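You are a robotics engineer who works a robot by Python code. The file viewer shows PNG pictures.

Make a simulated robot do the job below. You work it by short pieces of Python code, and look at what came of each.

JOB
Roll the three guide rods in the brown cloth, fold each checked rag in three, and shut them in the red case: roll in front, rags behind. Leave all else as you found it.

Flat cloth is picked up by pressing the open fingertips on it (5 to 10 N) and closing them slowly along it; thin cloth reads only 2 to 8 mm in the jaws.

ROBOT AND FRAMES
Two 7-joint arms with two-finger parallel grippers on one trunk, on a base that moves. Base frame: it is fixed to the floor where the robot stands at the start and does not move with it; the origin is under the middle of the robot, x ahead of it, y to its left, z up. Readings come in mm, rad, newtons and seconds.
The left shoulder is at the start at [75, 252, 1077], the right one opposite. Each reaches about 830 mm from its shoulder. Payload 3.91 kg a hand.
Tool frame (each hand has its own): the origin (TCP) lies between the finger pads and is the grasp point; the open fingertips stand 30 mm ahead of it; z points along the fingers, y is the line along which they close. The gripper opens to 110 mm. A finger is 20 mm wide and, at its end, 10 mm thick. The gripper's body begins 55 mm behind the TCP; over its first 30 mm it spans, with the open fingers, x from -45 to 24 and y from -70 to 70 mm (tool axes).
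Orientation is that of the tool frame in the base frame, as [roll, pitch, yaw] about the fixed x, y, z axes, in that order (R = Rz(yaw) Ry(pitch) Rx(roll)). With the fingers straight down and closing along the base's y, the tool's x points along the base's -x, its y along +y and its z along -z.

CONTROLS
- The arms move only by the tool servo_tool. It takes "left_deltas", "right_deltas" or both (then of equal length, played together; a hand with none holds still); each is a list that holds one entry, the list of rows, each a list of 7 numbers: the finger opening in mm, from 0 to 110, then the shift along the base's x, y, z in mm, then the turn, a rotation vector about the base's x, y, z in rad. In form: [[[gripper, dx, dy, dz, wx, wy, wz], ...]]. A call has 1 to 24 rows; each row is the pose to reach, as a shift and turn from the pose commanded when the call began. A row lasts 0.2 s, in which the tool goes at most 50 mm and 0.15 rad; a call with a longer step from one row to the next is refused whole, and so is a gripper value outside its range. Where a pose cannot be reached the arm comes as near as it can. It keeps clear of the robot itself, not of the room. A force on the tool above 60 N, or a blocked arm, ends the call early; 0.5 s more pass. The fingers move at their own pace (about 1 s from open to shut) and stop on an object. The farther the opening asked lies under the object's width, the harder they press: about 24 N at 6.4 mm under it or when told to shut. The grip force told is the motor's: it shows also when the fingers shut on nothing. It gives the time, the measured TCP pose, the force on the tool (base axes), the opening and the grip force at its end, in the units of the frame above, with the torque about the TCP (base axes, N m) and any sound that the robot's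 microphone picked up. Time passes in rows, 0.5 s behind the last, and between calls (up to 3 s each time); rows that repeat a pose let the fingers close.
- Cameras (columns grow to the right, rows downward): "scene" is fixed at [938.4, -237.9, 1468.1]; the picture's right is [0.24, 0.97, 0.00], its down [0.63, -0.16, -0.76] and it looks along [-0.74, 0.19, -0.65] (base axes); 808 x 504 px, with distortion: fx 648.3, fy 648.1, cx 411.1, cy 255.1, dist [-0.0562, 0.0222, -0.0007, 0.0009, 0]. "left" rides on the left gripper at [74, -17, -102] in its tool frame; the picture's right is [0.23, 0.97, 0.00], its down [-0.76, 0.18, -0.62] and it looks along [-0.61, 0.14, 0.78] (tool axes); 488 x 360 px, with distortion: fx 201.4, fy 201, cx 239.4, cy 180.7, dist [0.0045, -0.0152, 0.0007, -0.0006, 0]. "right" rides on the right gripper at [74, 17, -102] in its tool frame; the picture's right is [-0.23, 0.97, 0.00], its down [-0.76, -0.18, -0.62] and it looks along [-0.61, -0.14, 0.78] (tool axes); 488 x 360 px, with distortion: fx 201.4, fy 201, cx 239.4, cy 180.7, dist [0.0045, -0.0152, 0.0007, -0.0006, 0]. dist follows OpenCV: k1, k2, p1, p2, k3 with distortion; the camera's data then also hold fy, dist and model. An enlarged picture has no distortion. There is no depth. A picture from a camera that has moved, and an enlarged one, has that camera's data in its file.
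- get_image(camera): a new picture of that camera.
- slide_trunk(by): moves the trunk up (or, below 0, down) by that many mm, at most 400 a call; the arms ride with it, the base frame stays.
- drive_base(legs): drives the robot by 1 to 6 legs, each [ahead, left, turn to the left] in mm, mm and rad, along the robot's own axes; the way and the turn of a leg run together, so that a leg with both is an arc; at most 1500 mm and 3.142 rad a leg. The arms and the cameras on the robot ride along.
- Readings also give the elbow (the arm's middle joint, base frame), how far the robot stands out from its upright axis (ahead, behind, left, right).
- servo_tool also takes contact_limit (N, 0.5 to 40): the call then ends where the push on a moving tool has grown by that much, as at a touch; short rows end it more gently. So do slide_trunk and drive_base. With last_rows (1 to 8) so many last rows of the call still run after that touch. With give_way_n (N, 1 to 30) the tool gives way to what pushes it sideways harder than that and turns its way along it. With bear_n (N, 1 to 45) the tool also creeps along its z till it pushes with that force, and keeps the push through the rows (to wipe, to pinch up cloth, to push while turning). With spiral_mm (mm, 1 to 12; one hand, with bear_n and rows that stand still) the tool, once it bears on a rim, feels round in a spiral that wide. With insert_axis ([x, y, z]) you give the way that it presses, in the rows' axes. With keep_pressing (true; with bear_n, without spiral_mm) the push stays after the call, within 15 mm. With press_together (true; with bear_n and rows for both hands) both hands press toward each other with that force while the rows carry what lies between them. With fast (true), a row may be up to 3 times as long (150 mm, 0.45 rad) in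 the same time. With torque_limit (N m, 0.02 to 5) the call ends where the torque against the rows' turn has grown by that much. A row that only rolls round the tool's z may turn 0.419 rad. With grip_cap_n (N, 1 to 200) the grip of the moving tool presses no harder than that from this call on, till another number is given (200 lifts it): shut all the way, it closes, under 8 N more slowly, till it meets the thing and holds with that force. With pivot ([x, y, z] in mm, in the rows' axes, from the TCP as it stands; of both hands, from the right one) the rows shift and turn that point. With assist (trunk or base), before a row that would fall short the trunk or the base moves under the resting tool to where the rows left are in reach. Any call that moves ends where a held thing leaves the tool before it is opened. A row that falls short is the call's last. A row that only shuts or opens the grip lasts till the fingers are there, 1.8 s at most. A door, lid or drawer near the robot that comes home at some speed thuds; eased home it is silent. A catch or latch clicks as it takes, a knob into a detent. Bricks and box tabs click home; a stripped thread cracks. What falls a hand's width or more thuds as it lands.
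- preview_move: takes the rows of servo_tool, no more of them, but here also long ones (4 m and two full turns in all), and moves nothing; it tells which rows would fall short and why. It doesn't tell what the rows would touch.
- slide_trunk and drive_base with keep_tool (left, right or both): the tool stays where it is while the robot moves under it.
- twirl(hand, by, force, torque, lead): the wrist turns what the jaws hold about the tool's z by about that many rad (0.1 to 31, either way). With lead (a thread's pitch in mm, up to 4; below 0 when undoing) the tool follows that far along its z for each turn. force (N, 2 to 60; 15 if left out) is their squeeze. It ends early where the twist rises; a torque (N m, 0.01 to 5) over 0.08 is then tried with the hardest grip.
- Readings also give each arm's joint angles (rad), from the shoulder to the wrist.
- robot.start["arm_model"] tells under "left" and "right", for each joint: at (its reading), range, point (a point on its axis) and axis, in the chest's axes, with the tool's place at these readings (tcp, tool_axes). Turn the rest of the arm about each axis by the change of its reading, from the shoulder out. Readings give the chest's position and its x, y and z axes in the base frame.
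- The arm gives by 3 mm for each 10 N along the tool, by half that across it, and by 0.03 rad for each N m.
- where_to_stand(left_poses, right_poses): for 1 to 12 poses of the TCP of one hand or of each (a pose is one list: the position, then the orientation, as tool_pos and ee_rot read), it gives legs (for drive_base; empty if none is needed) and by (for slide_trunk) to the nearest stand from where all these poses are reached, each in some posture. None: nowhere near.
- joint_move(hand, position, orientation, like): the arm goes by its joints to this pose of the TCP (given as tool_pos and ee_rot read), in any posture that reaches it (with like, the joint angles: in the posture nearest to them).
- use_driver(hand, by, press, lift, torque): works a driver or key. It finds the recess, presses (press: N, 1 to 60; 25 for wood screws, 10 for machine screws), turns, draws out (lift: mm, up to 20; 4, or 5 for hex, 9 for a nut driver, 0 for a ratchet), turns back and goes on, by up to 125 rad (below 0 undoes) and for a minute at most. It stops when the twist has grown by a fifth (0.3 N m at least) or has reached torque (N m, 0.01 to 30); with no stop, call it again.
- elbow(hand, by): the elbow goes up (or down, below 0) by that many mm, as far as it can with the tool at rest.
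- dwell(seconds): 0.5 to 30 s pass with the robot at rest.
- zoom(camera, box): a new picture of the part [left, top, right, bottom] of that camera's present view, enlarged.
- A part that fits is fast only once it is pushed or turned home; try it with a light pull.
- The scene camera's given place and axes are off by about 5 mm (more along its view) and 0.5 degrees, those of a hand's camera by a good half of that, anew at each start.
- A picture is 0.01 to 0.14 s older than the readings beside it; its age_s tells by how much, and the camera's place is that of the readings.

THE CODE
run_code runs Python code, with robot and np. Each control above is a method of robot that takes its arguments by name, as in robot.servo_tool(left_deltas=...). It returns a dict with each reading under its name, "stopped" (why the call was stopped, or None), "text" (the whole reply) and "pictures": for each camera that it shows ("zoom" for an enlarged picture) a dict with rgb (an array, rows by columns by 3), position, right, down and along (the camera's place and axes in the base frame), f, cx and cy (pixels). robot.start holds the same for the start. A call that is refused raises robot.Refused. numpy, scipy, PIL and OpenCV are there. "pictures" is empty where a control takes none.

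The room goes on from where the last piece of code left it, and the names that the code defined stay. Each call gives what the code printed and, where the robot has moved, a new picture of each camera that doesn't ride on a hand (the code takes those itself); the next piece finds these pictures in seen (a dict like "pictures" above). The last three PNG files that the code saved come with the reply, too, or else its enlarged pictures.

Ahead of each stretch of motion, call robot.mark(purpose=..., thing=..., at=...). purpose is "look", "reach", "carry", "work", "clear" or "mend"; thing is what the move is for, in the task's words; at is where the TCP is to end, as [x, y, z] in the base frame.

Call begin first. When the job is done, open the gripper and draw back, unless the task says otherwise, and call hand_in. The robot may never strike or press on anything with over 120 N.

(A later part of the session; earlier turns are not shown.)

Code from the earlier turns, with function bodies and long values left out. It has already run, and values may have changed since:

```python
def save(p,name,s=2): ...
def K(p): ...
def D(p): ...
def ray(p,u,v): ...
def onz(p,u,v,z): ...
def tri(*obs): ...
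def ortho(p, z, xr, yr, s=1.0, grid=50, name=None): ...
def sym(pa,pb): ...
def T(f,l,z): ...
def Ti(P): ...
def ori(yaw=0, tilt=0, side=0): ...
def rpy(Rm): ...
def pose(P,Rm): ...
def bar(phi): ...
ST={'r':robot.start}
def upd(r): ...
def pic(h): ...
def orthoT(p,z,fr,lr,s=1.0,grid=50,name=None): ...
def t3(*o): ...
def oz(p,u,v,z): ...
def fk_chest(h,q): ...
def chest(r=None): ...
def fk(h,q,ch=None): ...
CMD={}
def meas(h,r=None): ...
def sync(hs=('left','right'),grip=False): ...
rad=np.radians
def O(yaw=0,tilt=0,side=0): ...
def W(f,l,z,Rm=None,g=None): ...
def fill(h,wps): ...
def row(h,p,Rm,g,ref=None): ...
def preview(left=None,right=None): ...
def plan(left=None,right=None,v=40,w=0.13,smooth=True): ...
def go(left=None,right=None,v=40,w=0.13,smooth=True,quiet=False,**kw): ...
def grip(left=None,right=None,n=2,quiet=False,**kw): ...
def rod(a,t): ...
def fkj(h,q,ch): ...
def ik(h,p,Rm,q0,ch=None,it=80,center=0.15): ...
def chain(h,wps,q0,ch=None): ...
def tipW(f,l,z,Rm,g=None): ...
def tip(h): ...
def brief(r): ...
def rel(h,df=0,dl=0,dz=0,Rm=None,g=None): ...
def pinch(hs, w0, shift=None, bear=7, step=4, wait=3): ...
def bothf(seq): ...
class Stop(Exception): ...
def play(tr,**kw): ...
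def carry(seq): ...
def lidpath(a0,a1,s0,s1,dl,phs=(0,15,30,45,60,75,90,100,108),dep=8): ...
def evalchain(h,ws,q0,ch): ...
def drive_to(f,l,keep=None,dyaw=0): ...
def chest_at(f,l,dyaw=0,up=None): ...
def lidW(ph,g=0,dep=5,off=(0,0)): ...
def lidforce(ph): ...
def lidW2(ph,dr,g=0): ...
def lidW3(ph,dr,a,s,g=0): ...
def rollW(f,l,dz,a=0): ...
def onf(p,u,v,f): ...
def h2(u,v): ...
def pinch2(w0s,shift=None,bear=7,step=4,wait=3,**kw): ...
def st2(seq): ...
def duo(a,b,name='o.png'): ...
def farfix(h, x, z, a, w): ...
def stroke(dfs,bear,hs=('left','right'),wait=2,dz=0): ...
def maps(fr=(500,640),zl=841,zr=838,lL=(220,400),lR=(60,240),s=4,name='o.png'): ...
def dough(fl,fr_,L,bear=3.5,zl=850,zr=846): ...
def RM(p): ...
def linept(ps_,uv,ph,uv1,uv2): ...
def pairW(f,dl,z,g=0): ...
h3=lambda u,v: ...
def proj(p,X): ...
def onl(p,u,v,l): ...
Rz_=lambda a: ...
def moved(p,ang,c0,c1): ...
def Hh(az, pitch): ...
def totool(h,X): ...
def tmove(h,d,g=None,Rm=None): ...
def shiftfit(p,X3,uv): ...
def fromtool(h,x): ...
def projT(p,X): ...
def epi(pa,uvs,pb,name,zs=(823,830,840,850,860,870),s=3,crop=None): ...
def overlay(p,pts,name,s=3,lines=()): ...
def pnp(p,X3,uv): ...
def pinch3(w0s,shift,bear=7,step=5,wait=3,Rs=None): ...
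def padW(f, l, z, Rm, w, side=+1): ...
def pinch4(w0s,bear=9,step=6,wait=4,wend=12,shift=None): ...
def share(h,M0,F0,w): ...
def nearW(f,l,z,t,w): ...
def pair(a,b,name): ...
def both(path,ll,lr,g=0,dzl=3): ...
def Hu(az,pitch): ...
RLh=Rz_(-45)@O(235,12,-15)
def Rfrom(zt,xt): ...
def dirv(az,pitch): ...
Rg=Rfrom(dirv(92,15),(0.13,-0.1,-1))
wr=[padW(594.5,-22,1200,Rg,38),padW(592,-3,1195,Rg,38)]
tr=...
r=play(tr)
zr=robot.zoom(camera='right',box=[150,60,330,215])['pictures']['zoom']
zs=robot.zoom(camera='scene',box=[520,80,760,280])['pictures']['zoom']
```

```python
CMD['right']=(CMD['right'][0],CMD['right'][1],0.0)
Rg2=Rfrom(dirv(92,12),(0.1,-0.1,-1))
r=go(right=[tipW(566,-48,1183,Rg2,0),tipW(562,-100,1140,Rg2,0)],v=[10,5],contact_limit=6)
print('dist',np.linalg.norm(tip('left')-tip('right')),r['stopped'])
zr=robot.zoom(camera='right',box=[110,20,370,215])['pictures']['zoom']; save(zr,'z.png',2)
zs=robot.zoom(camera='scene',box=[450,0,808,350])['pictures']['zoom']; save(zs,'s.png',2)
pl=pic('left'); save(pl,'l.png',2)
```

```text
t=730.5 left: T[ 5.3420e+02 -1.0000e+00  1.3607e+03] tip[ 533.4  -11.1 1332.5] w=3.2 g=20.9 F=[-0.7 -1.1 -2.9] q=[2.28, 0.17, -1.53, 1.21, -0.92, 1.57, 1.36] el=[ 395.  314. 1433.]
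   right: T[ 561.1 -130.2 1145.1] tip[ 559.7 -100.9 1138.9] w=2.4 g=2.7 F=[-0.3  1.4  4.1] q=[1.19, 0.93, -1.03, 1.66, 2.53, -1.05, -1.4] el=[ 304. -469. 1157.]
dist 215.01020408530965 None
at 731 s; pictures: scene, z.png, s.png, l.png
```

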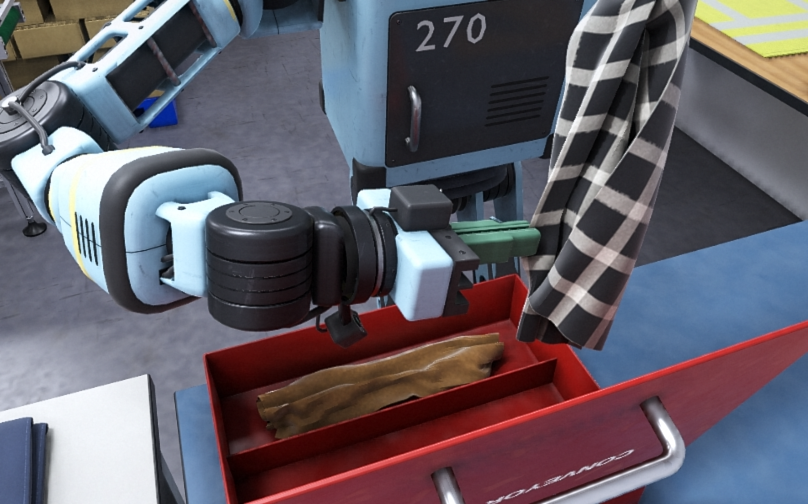

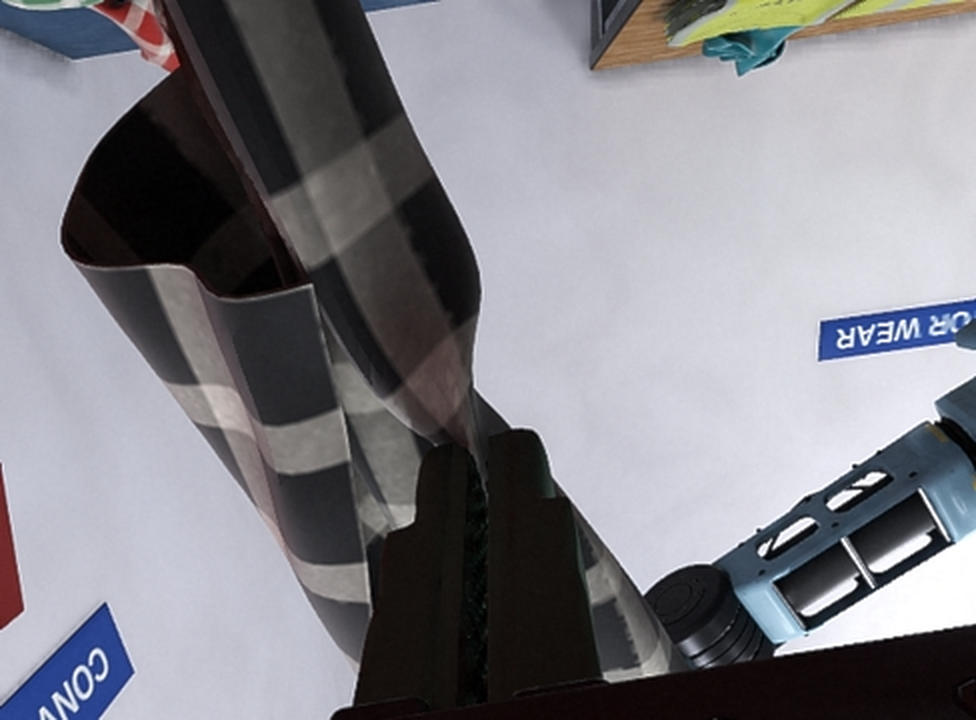

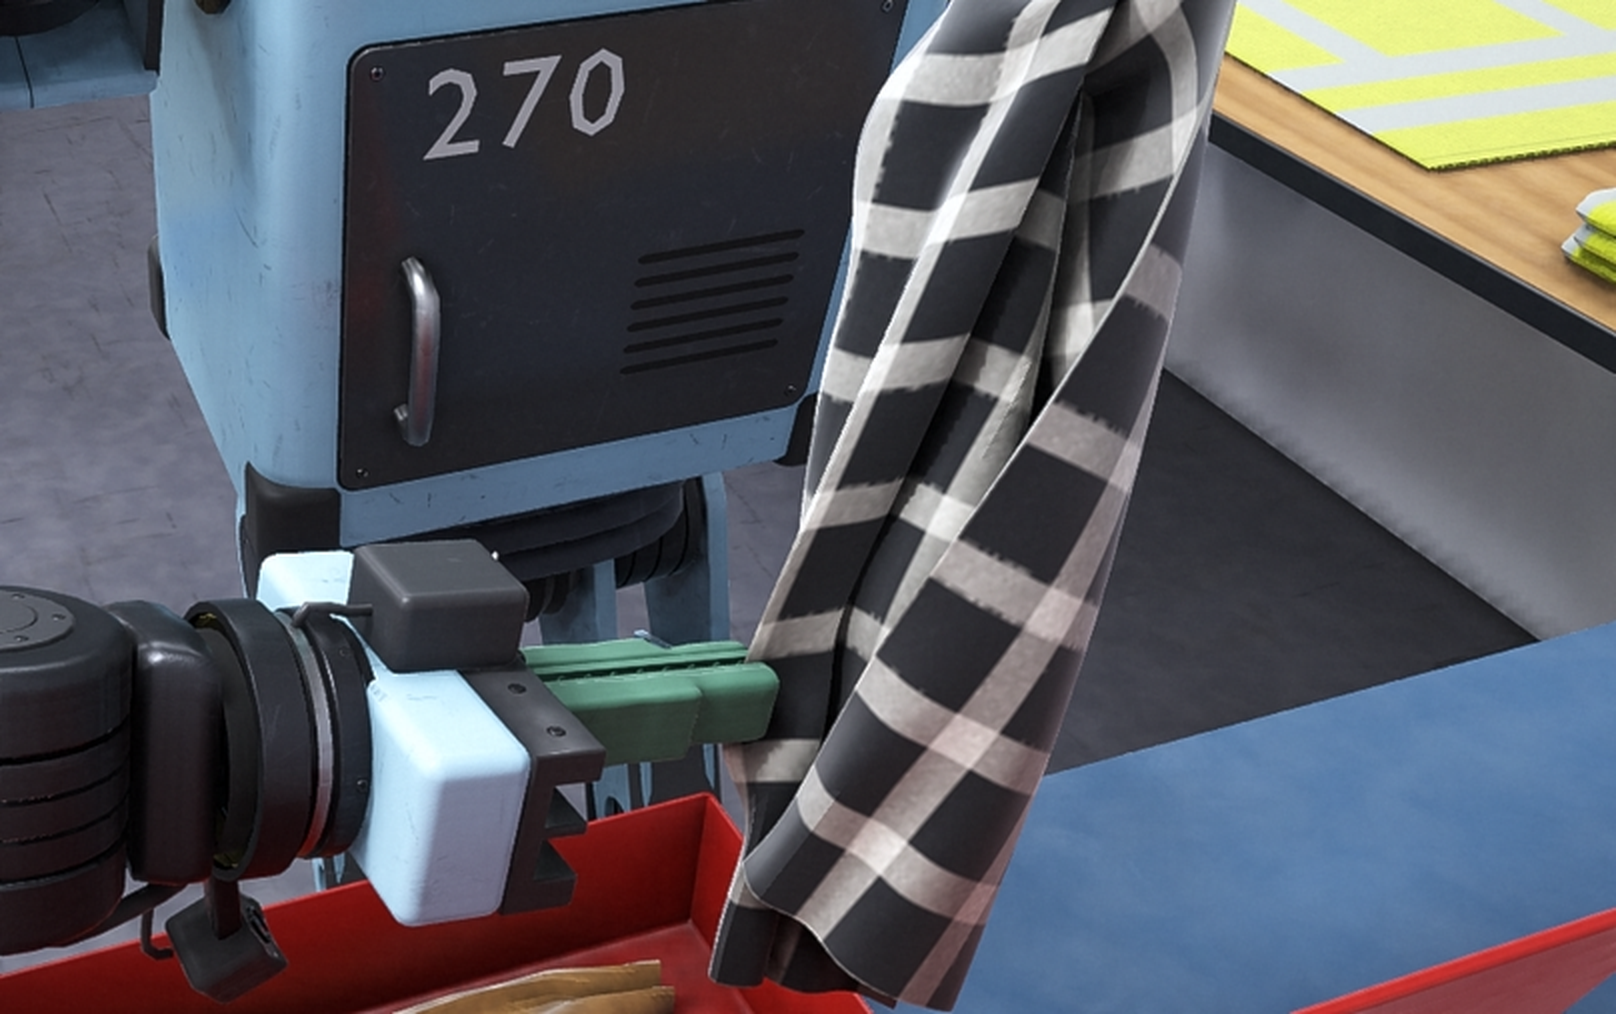

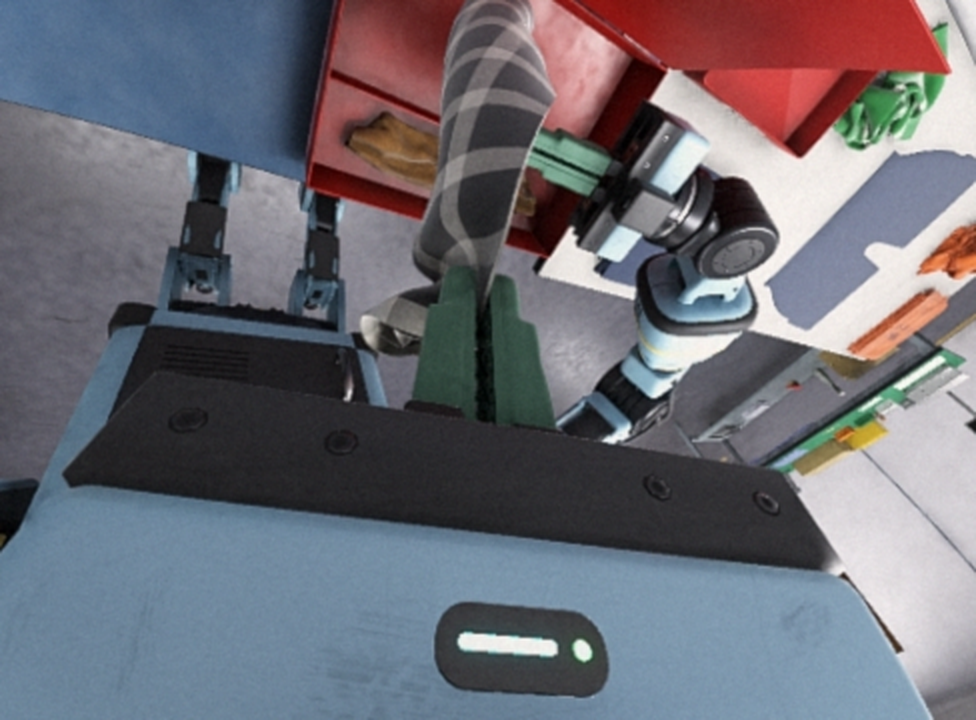

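```python
sync(); CMD['left']=(CMD['left'][0],CMD['left'][1],0.0); CMD['right']=(CMD['right'][0],CMD['right'][1],0.0)
wl=[tipW(535,-25,1222,RLh,0)]; wr=[tipW(562,-108,1040,Rfrom(dirv(90,20),(0.1,-0.1,-1)),0)]
rp=robot.preview_move(left_deltas=[[row('left',*x) for x in wl]],right_deltas=[[row('right',*x) for x in wr]]); print(rp['text'])
assert 'every row is in reach' in rp['text']
r=go(left=wl,right=wr,v=22)
zs=robot.zoom(camera='scene',box=[560,80,740,240])['pictures']['zoom']; save(zs,'s.png',2)
zl=robot.zoom(camera='left',box=[160,90,300,200])['pictures']['zoom']; save(zl,'l.png',2)
```

```text
every row is in reach
t=733.0 left: T[ 535.4  -14.5 1251.4] tip[ 534.6  -24.3 1223.1] w=3.2 g=20.9 F=[-0.8  0.8  1.1] q=[2.14, 0.21, -1.62, 1.44, -1.03, 1.36, 1.44] el=[ 418.  327. 1389.]
   right: T[ 561.4 -136.8 1048.3] tip[ 561.5 -108.7 1038. ] w=2.4 g=3.2 F=[-0.  -0.2  0. ] q=[1.1, 0.93, -1.11, 1.62, 2.39, -0.98, -1.48] el=[ 293. -467. 1137.]
at 733 s; pictures: scene, s.png, l.png
```

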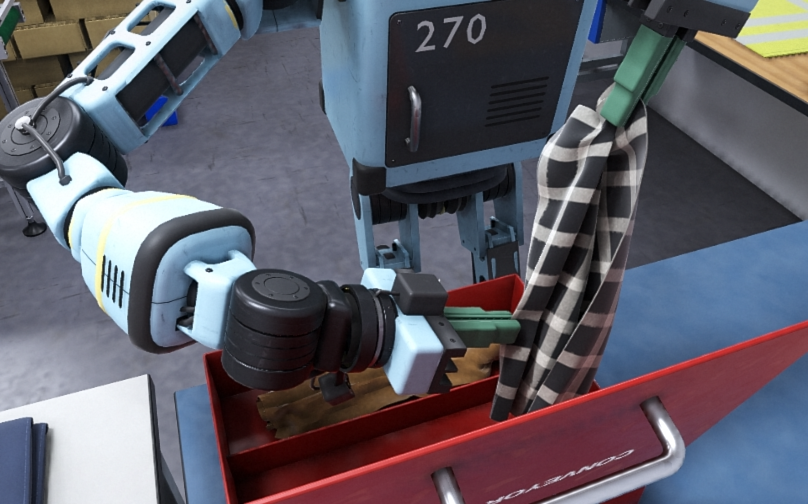

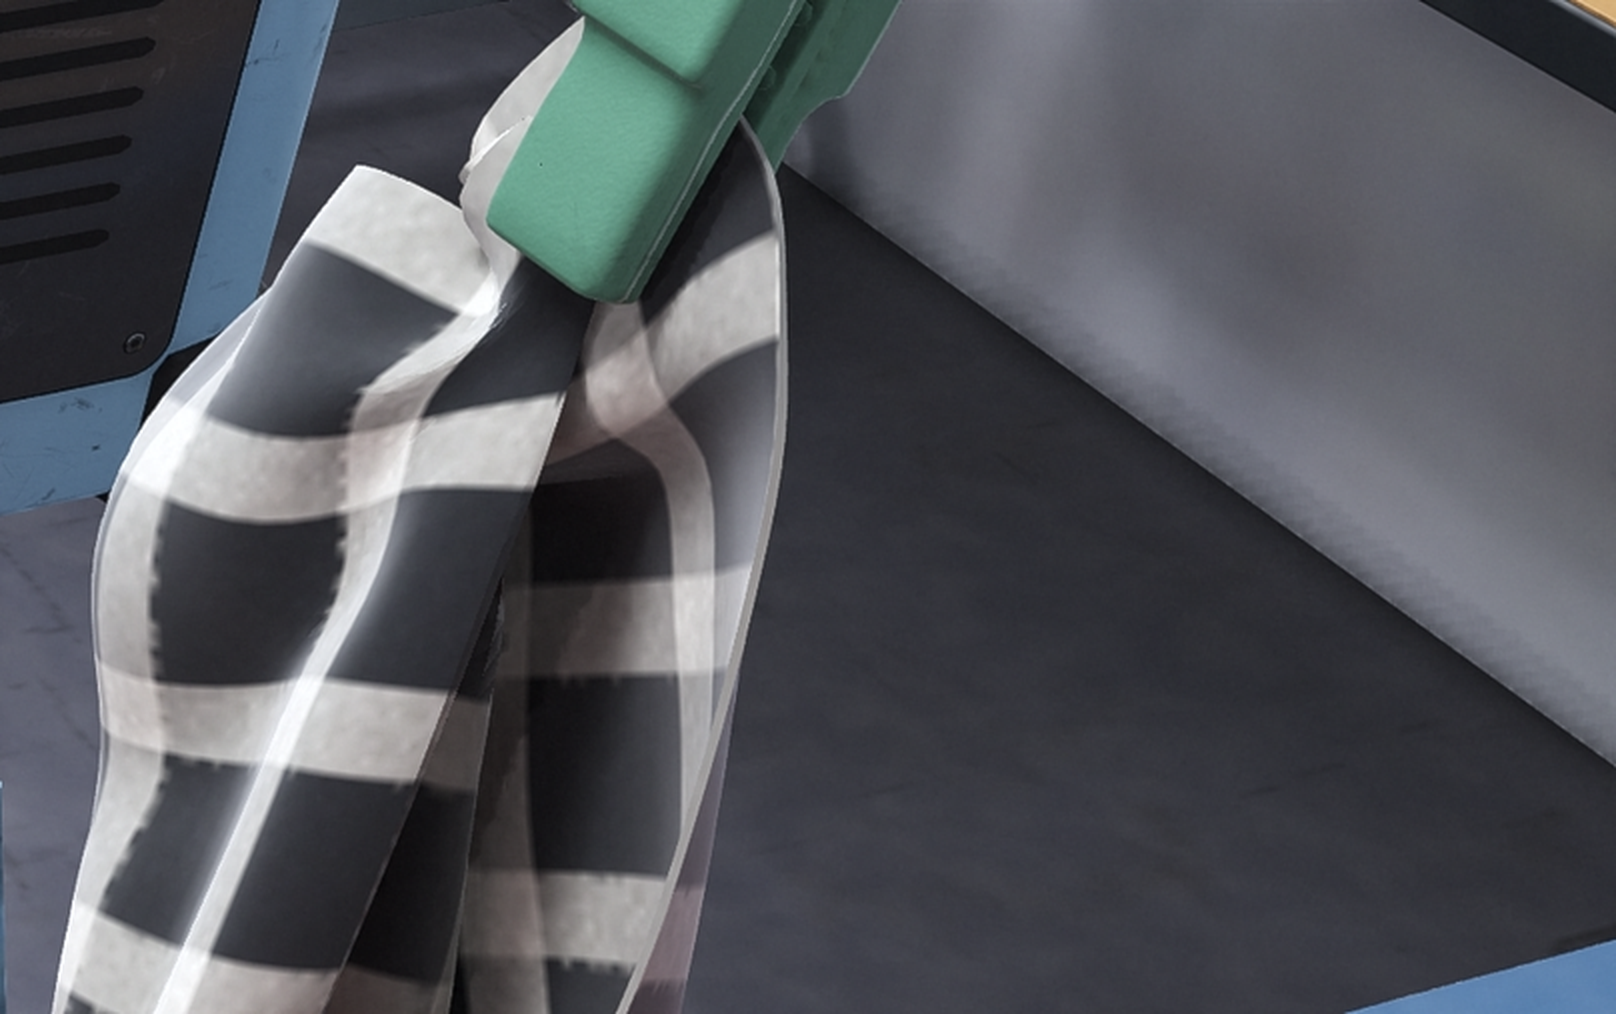

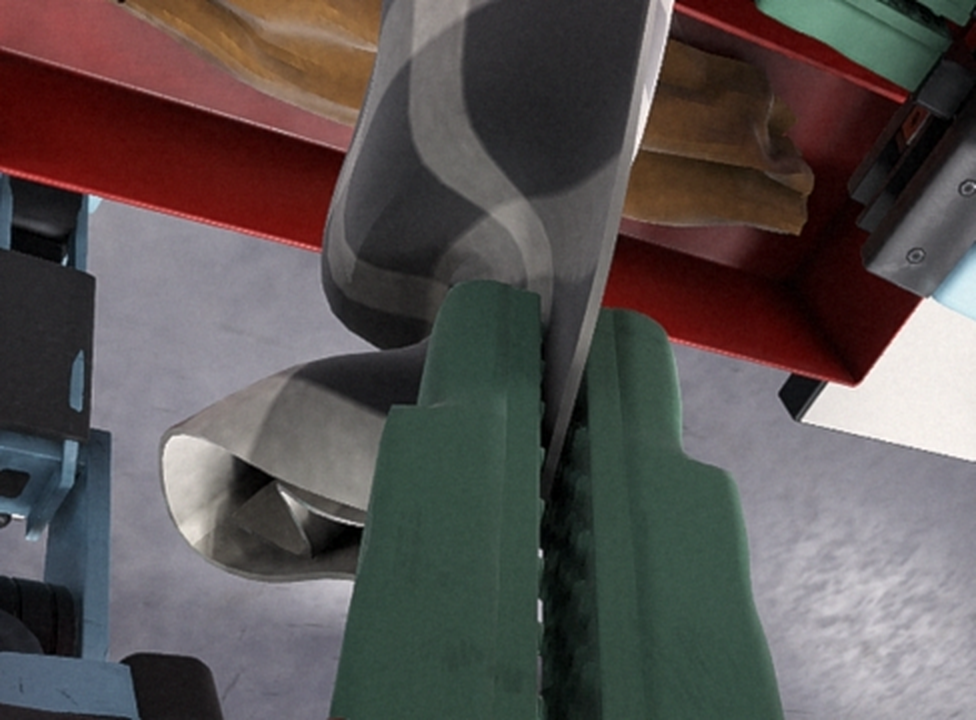

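```python
r=play({'right':[CMD['right']]*3},grip_cap_n=18); brief(r)
zr=robot.zoom(camera='right',box=[190,90,300,190])['pictures']['zoom']; save(zr,'z.png',2)
```

```text
t=733.9 left: T[ 535.6  -14.7 1251.3] tip[ 534.7  -24.4 1223. ] w=3.2 g=21.0 F=[-0.8  0.8  0.9] q=[2.14, 0.21, -1.61, 1.44, -1.03, 1.36, 1.44] el=[ 418.  327. 1389.]
   right: T[ 561.5 -136.7 1048.7] tip[ 561.6 -108.5 1038.4] w=1.9 g=23.8 F=[-0.  -0.3 -0.1] q=[1.1, 0.93, -1.11, 1.63, 2.39, -0.98, -1.48] el=[ 293. -468. 1137.]
at 734 s; pictures: scene, z.png
```

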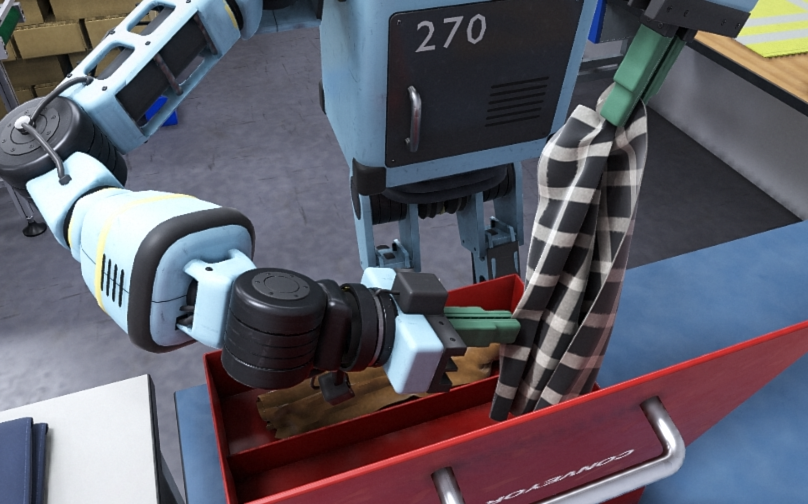

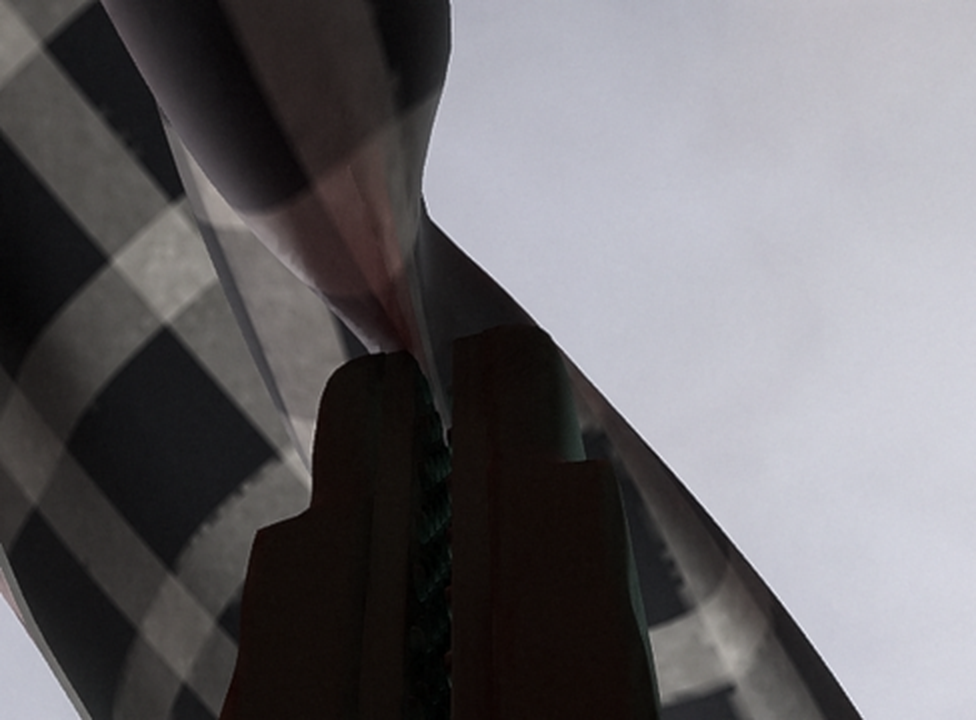

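```python
u=(tip('left')-tip('right')); u/=np.linalg.norm(u)
p1=tip('left')+u*38
r=go(left=[tipW(*p1,RLh,0)],v=4,contact_limit=16,grip_cap_n=6)
print('dist',np.linalg.norm(tip('left')-tip('right')),r['stopped'])
zs=robot.zoom(camera='scene',box=[480,30,760,330])['pictures']['zoom']; save(zs,'s.png',2)
zl=robot.zoom(camera='left',box=[160,90,300,200])['pictures']['zoom']; save(zl,'l.png',2)
```

```text
t=736.6 left: T[ 530.6    1.6 1287.1] tip[ 529.7   -8.2 1258.8] w=2.2 g=7.0 F=[-0.8  0.4  1. ] q=[2.21, 0.24, -1.6, 1.43, -0.97, 1.42, 1.43] el=[ 407.  338. 1407.]
   right: T[ 561.5 -136.6 1048.3] tip[ 561.7 -108.4 1038. ] w=1.9 g=23.9 F=[ 0.1 -0.6  0.2] q=[1.1, 0.93, -1.11, 1.63, 2.39, -0.98, -1.48] el=[ 293. -468. 1137.]
dist 244.55629098404202 None
at 738 s; pictures: scene, s.png, l.png
```

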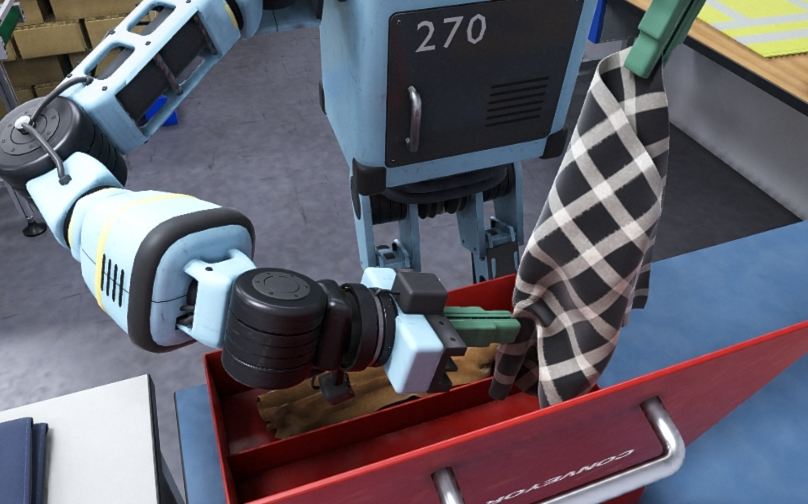

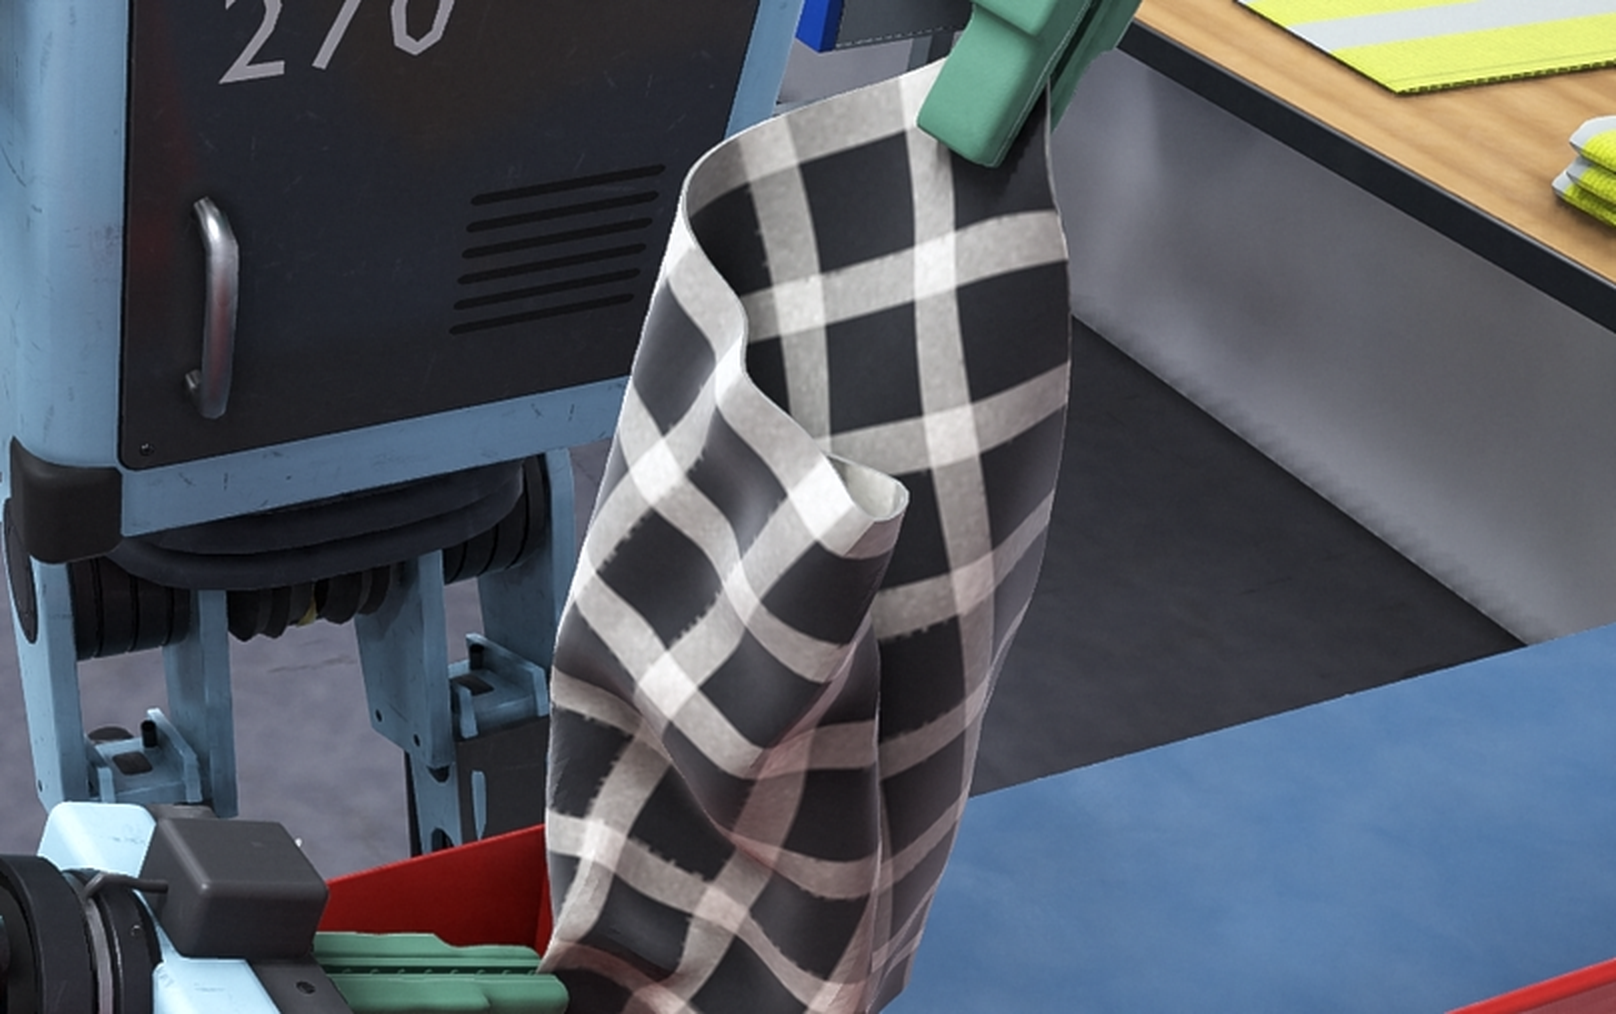

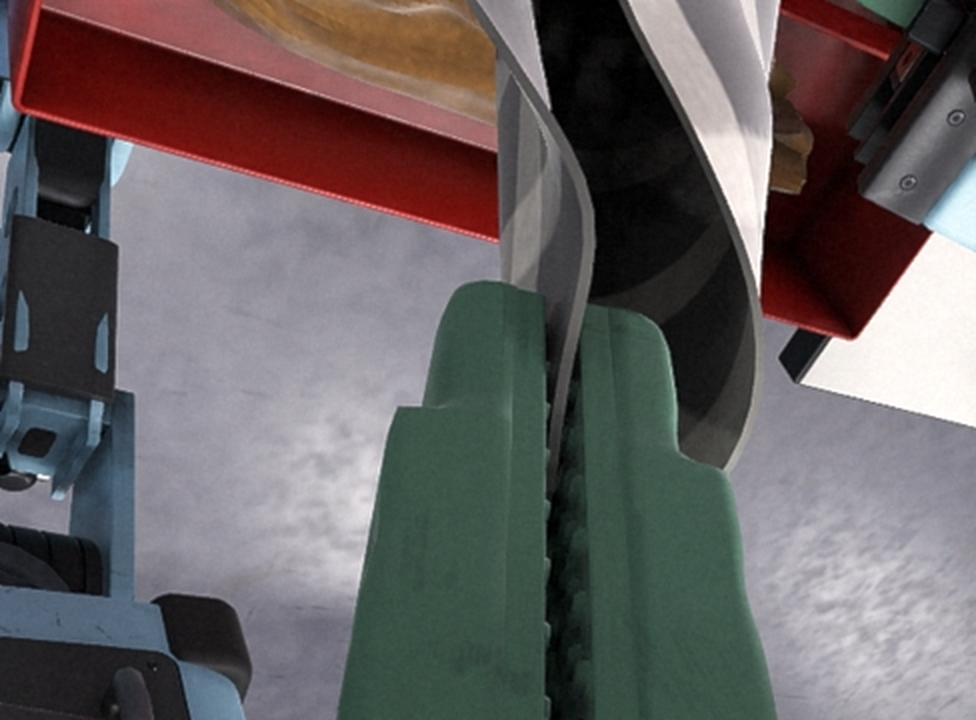

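```python
robot.mark(purpose='reach',thing='second corner of the black checked rag',at=T(545,-220,1060).tolist())
r=play({'left':[CMD['left']]*2,'right':[(CMD['right'][0],CMD['right'][1],22.0)]*2},grip_cap_n=200)
wl=[tipW(545,-10,1300,Rz_(-30)@RLh,0),tipW(560,-15,1328,O(115,10,-5),0)]
wr=[tipW(555,-150,1045,Hu(88,18),34),tipW(545,-200,1055,Hu(88,14),34)]
rp=robot.preview_move(left_deltas=[[row('left',*x) for x in wl]],right_deltas=[[row('right',*x) for x in wr]]); print(rp['text'])
assert 'every row is in reach' in rp['text']
r=go(left=wl,right=wr,v=20,w=0.12)
r=upd(robot.dwell(seconds=0.6))
zr=robot.zoom(camera='right',box=[130,20,350,215])['pictures']['zoom']; save(zr,'z.png',3)
zs=robot.zoom(camera='scene',box=[450,0,808,420])['pictures']['zoom']; save(zs,'s.png',2)
pl=pic('left'); save(pl,'l.png',2)
```

```text
every row is in reach
t=742.0 left: T[ 554.9  -11.5 1358.2] tip[ 560.3  -14.2 1328.8] w=1.9 g=24.3 F=[-0.7  0.8  1.1] q=[2.29, 0.02, -1.48, 1.12, -1.23, 1.74, 0.05] el=[ 394.  265. 1434.]
   right: T[ 543.3 -229.2 1061.3] tip[ 544.5 -200.1 1053.9] w=34.0 g=0.0 F=[ 0.2 -0.2 -0.1] q=[0.99, 1.11, -1.01, 1.58, 2.61, -1.13, -1.57] el=[ 244. -503. 1151.]
at 744 s; pictures: scene, z.png, s.png, l.png
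```

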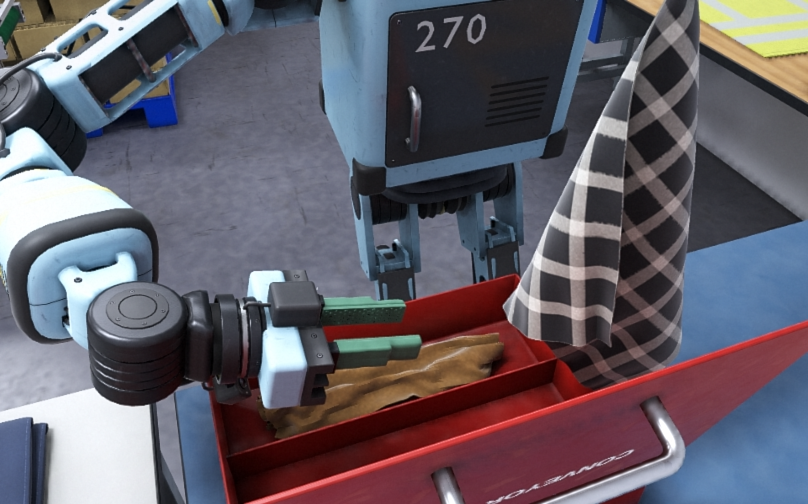

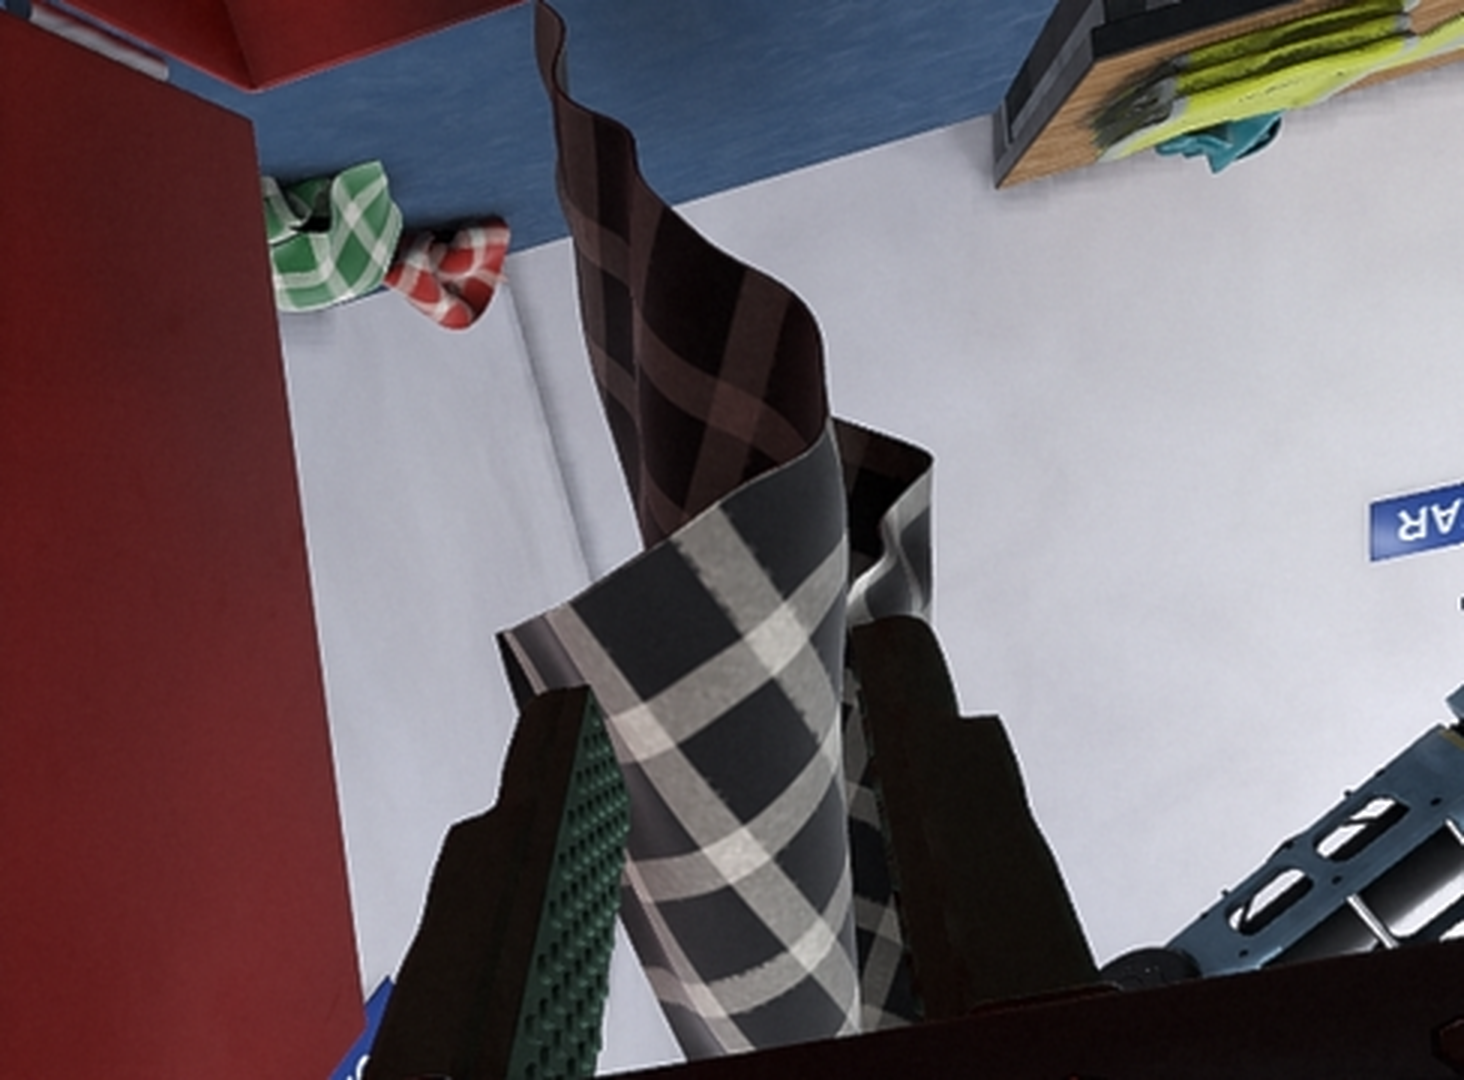

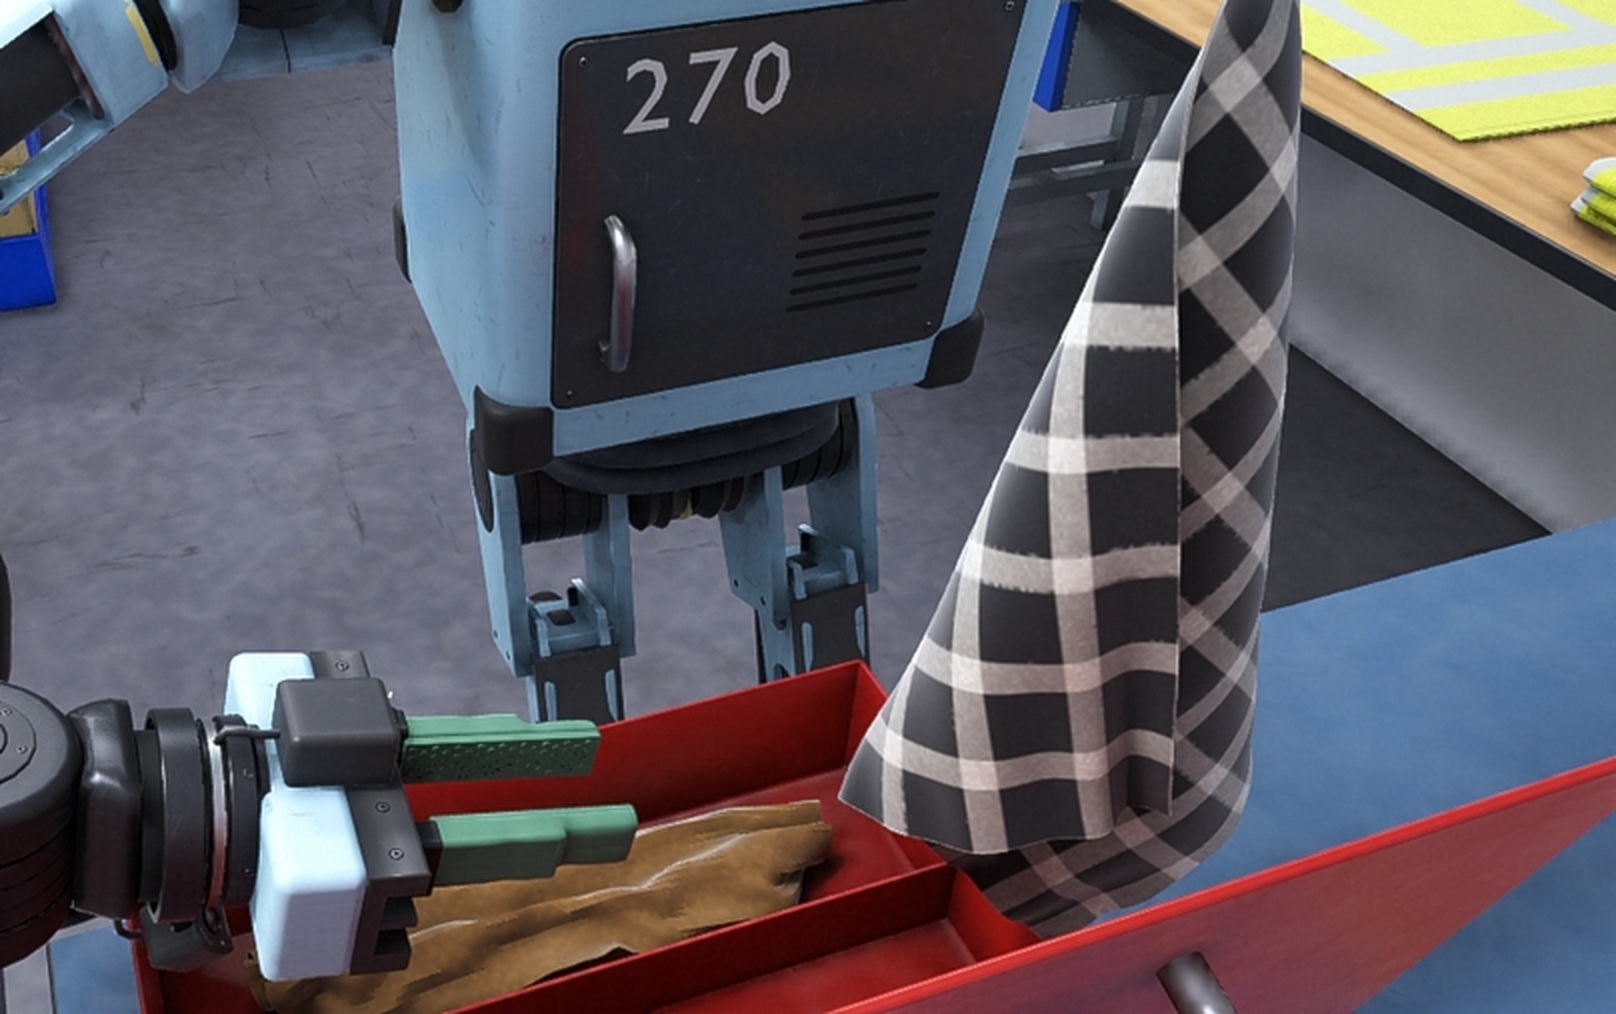

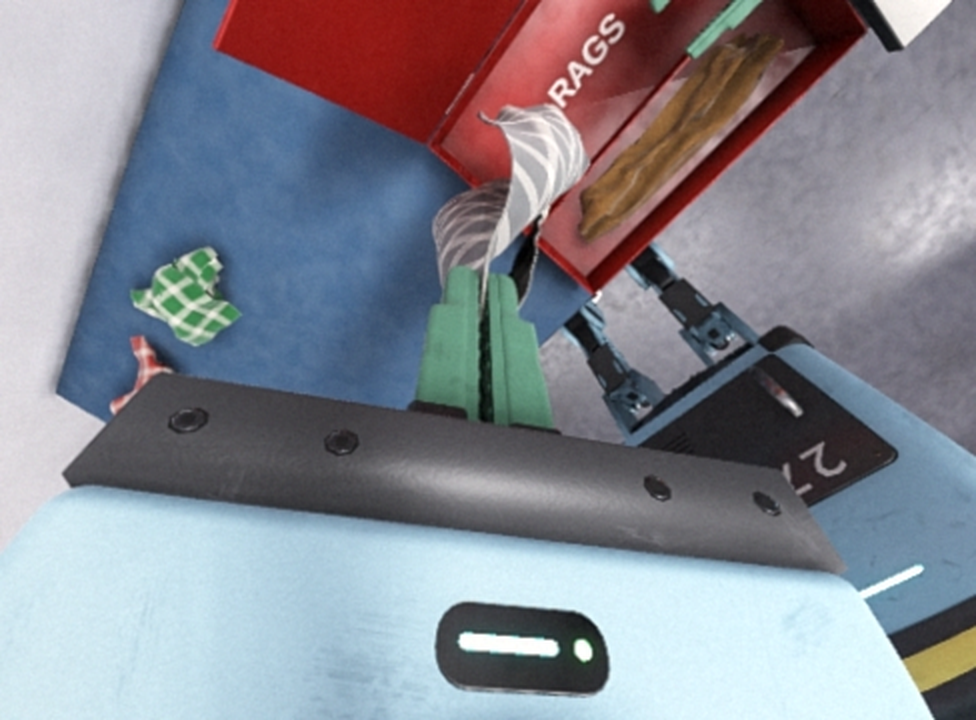

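```python
pts={}
for nm,a,b in [('corner',(498,632),(1168,812)),('st1',(555,607),(1100,838)),('st2',(700,520),(990,852)),('st3',(828,425),(895,832)),('st1x1',(635,728),(1090,762)),('st1x2',(740,850),(1082,670))]:
    pts[nm],e=t3((zr,*h3(*a)),(zs,*h2(*b))); print(nm,pts[nm],e)
print('corner L',t3((pl,*h2(480,116)),(zs,*h2(1168,812))))
zl=robot.zoom(camera='left',box=[205,35,305,135])['pictures']['zoom']; save(zl,'l.png',2)
```

```text
corner [ 632.8  -22.3 1061.7] [1.8, 1.8]
st1 [ 616.3  -38.7 1050.6] [7.4, 7.4]
st2 [ 577.5  -61.6 1027.7] [19.6, 19.6]
st3 [ 542.9  -83.9 1012. ] [20.5, 20.5]
st1x1 [ 604.1  -45.  1085.1] [10.8, 10.8]
st1x2 [ 586.2  -49.4 1121.7] [16.5, 16.5]
corner L (array([ 633. ,  -46.6, 1079.6]), [15.3, 15.3])
at 748 s; pictures: l.png
```

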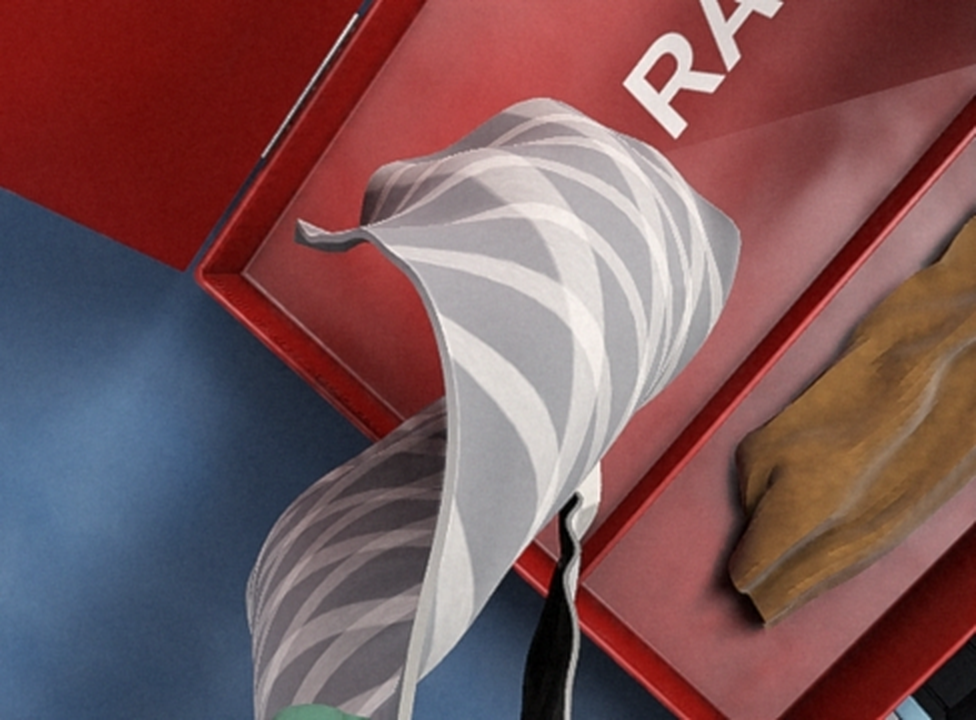

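```python
R0_=O(115,10,-5)
for Rl in (Rz_(-110)@R0_,O(5,0,-10),O(5,5,-12)):
    chain('left',[tipW(590,-20,1320,O(60,7,-9),0),tipW(595,-20,1315,Rl,0)],ST['r']['left_joint angles'])
    print('lean in tool',(Rl.T@np.array([0,0,-1.])).round(2),(R0_.T@np.array([0,0,-1.])).round(2))
```

```text
[ 586.  -15. 1349.] [ 2.35 -0.02 -1.71  0.95 -0.99  1.62 -1.08] err 0 margin 0.38 [ 385.  250. 1445.]
   [ 599.  -16. 1344.] [ 2.27 -0.34 -1.99  0.23 -0.66  1.97 -2.37] err 3 margin 0.04 [ 380.  150. 1401.]
lean in tool [-0.15  0.12  0.98] [-0.15  0.12  0.98]
   [ 586.  -15. 1349.] [ 2.35 -0.02 -1.71  0.95 -0.99  1.62 -1.08] err 0 margin 0.38 [ 385.  250. 1445.]
   [ 595.  -15. 1345.] [ 2.32 -0.1  -1.77  0.75 -0.87  1.7  -2.16] err 0 margin 0.30 [ 389.  226. 1434.]
lean in tool [-0.02  0.17  0.98] [-0.15  0.12  0.98]
   [ 586.  -15. 1349.] [ 2.35 -0.02 -1.71  0.95 -0.99  1.62 -1.08] err 0 margin 0.38 [ 385.  250. 1445.]
   [ 592.  -14. 1344.] [ 2.31 -0.   -1.68  0.93 -0.99  1.61 -2.05] err 0 margin 0.40 [ 393.  256. 1435.]
lean in tool [0.07 0.21 0.97] [-0.15  0.12  0.98]
at 748 s; pictures: none, as the robot has not moved
```

```python
RLh=O(5,0,-10)
wl=[tipW(585,-15,1322,O(60,6,-8),0),tipW(588,-15,1320,RLh,0)]
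wr=[tipW(545,-190,1062,Hu(88,12),30),tipW(545,-175,1070,Hu(88,10),30)]
r=go(left=wl,right=wr,w=0.1)
r=upd(robot.dwell(seconds=2.0))
zr=robot.zoom(camera='right',box=[150,50,330,215])['pictures']['zoom']; save(zr,'z.png',3)
zs=robot.zoom(camera='scene',box=[450,100,808,420])['pictures']['zoom']; save(zs,'s.png',2)
pl=pic('left'); save(pl,'l.png',2)
```

```text
t=755.2 left: T[ 588.2   -8.7 1350.3] tip[ 588.3  -14.1 1320.8] w=1.9 g=23.8 F=[-0.7  0.6  1.1] q=[2.15, -0.06, -1.31, 0.81, -1.29, 1.87, -2.04] el=[ 411.  236. 1398.]
   right: T[ 543.8 -204.6 1074.1] tip[ 545.  -175.1 1068.9] w=30.0 g=0.0 F=[ 0.1 -0.4  0. ] q=[0.9, 1.05, -0.87, 1.62, 2.59, -1.1, -1.52] el=[ 246. -493. 1130.]
at 759 s; pictures: scene, z.png, s.png, l.png
```

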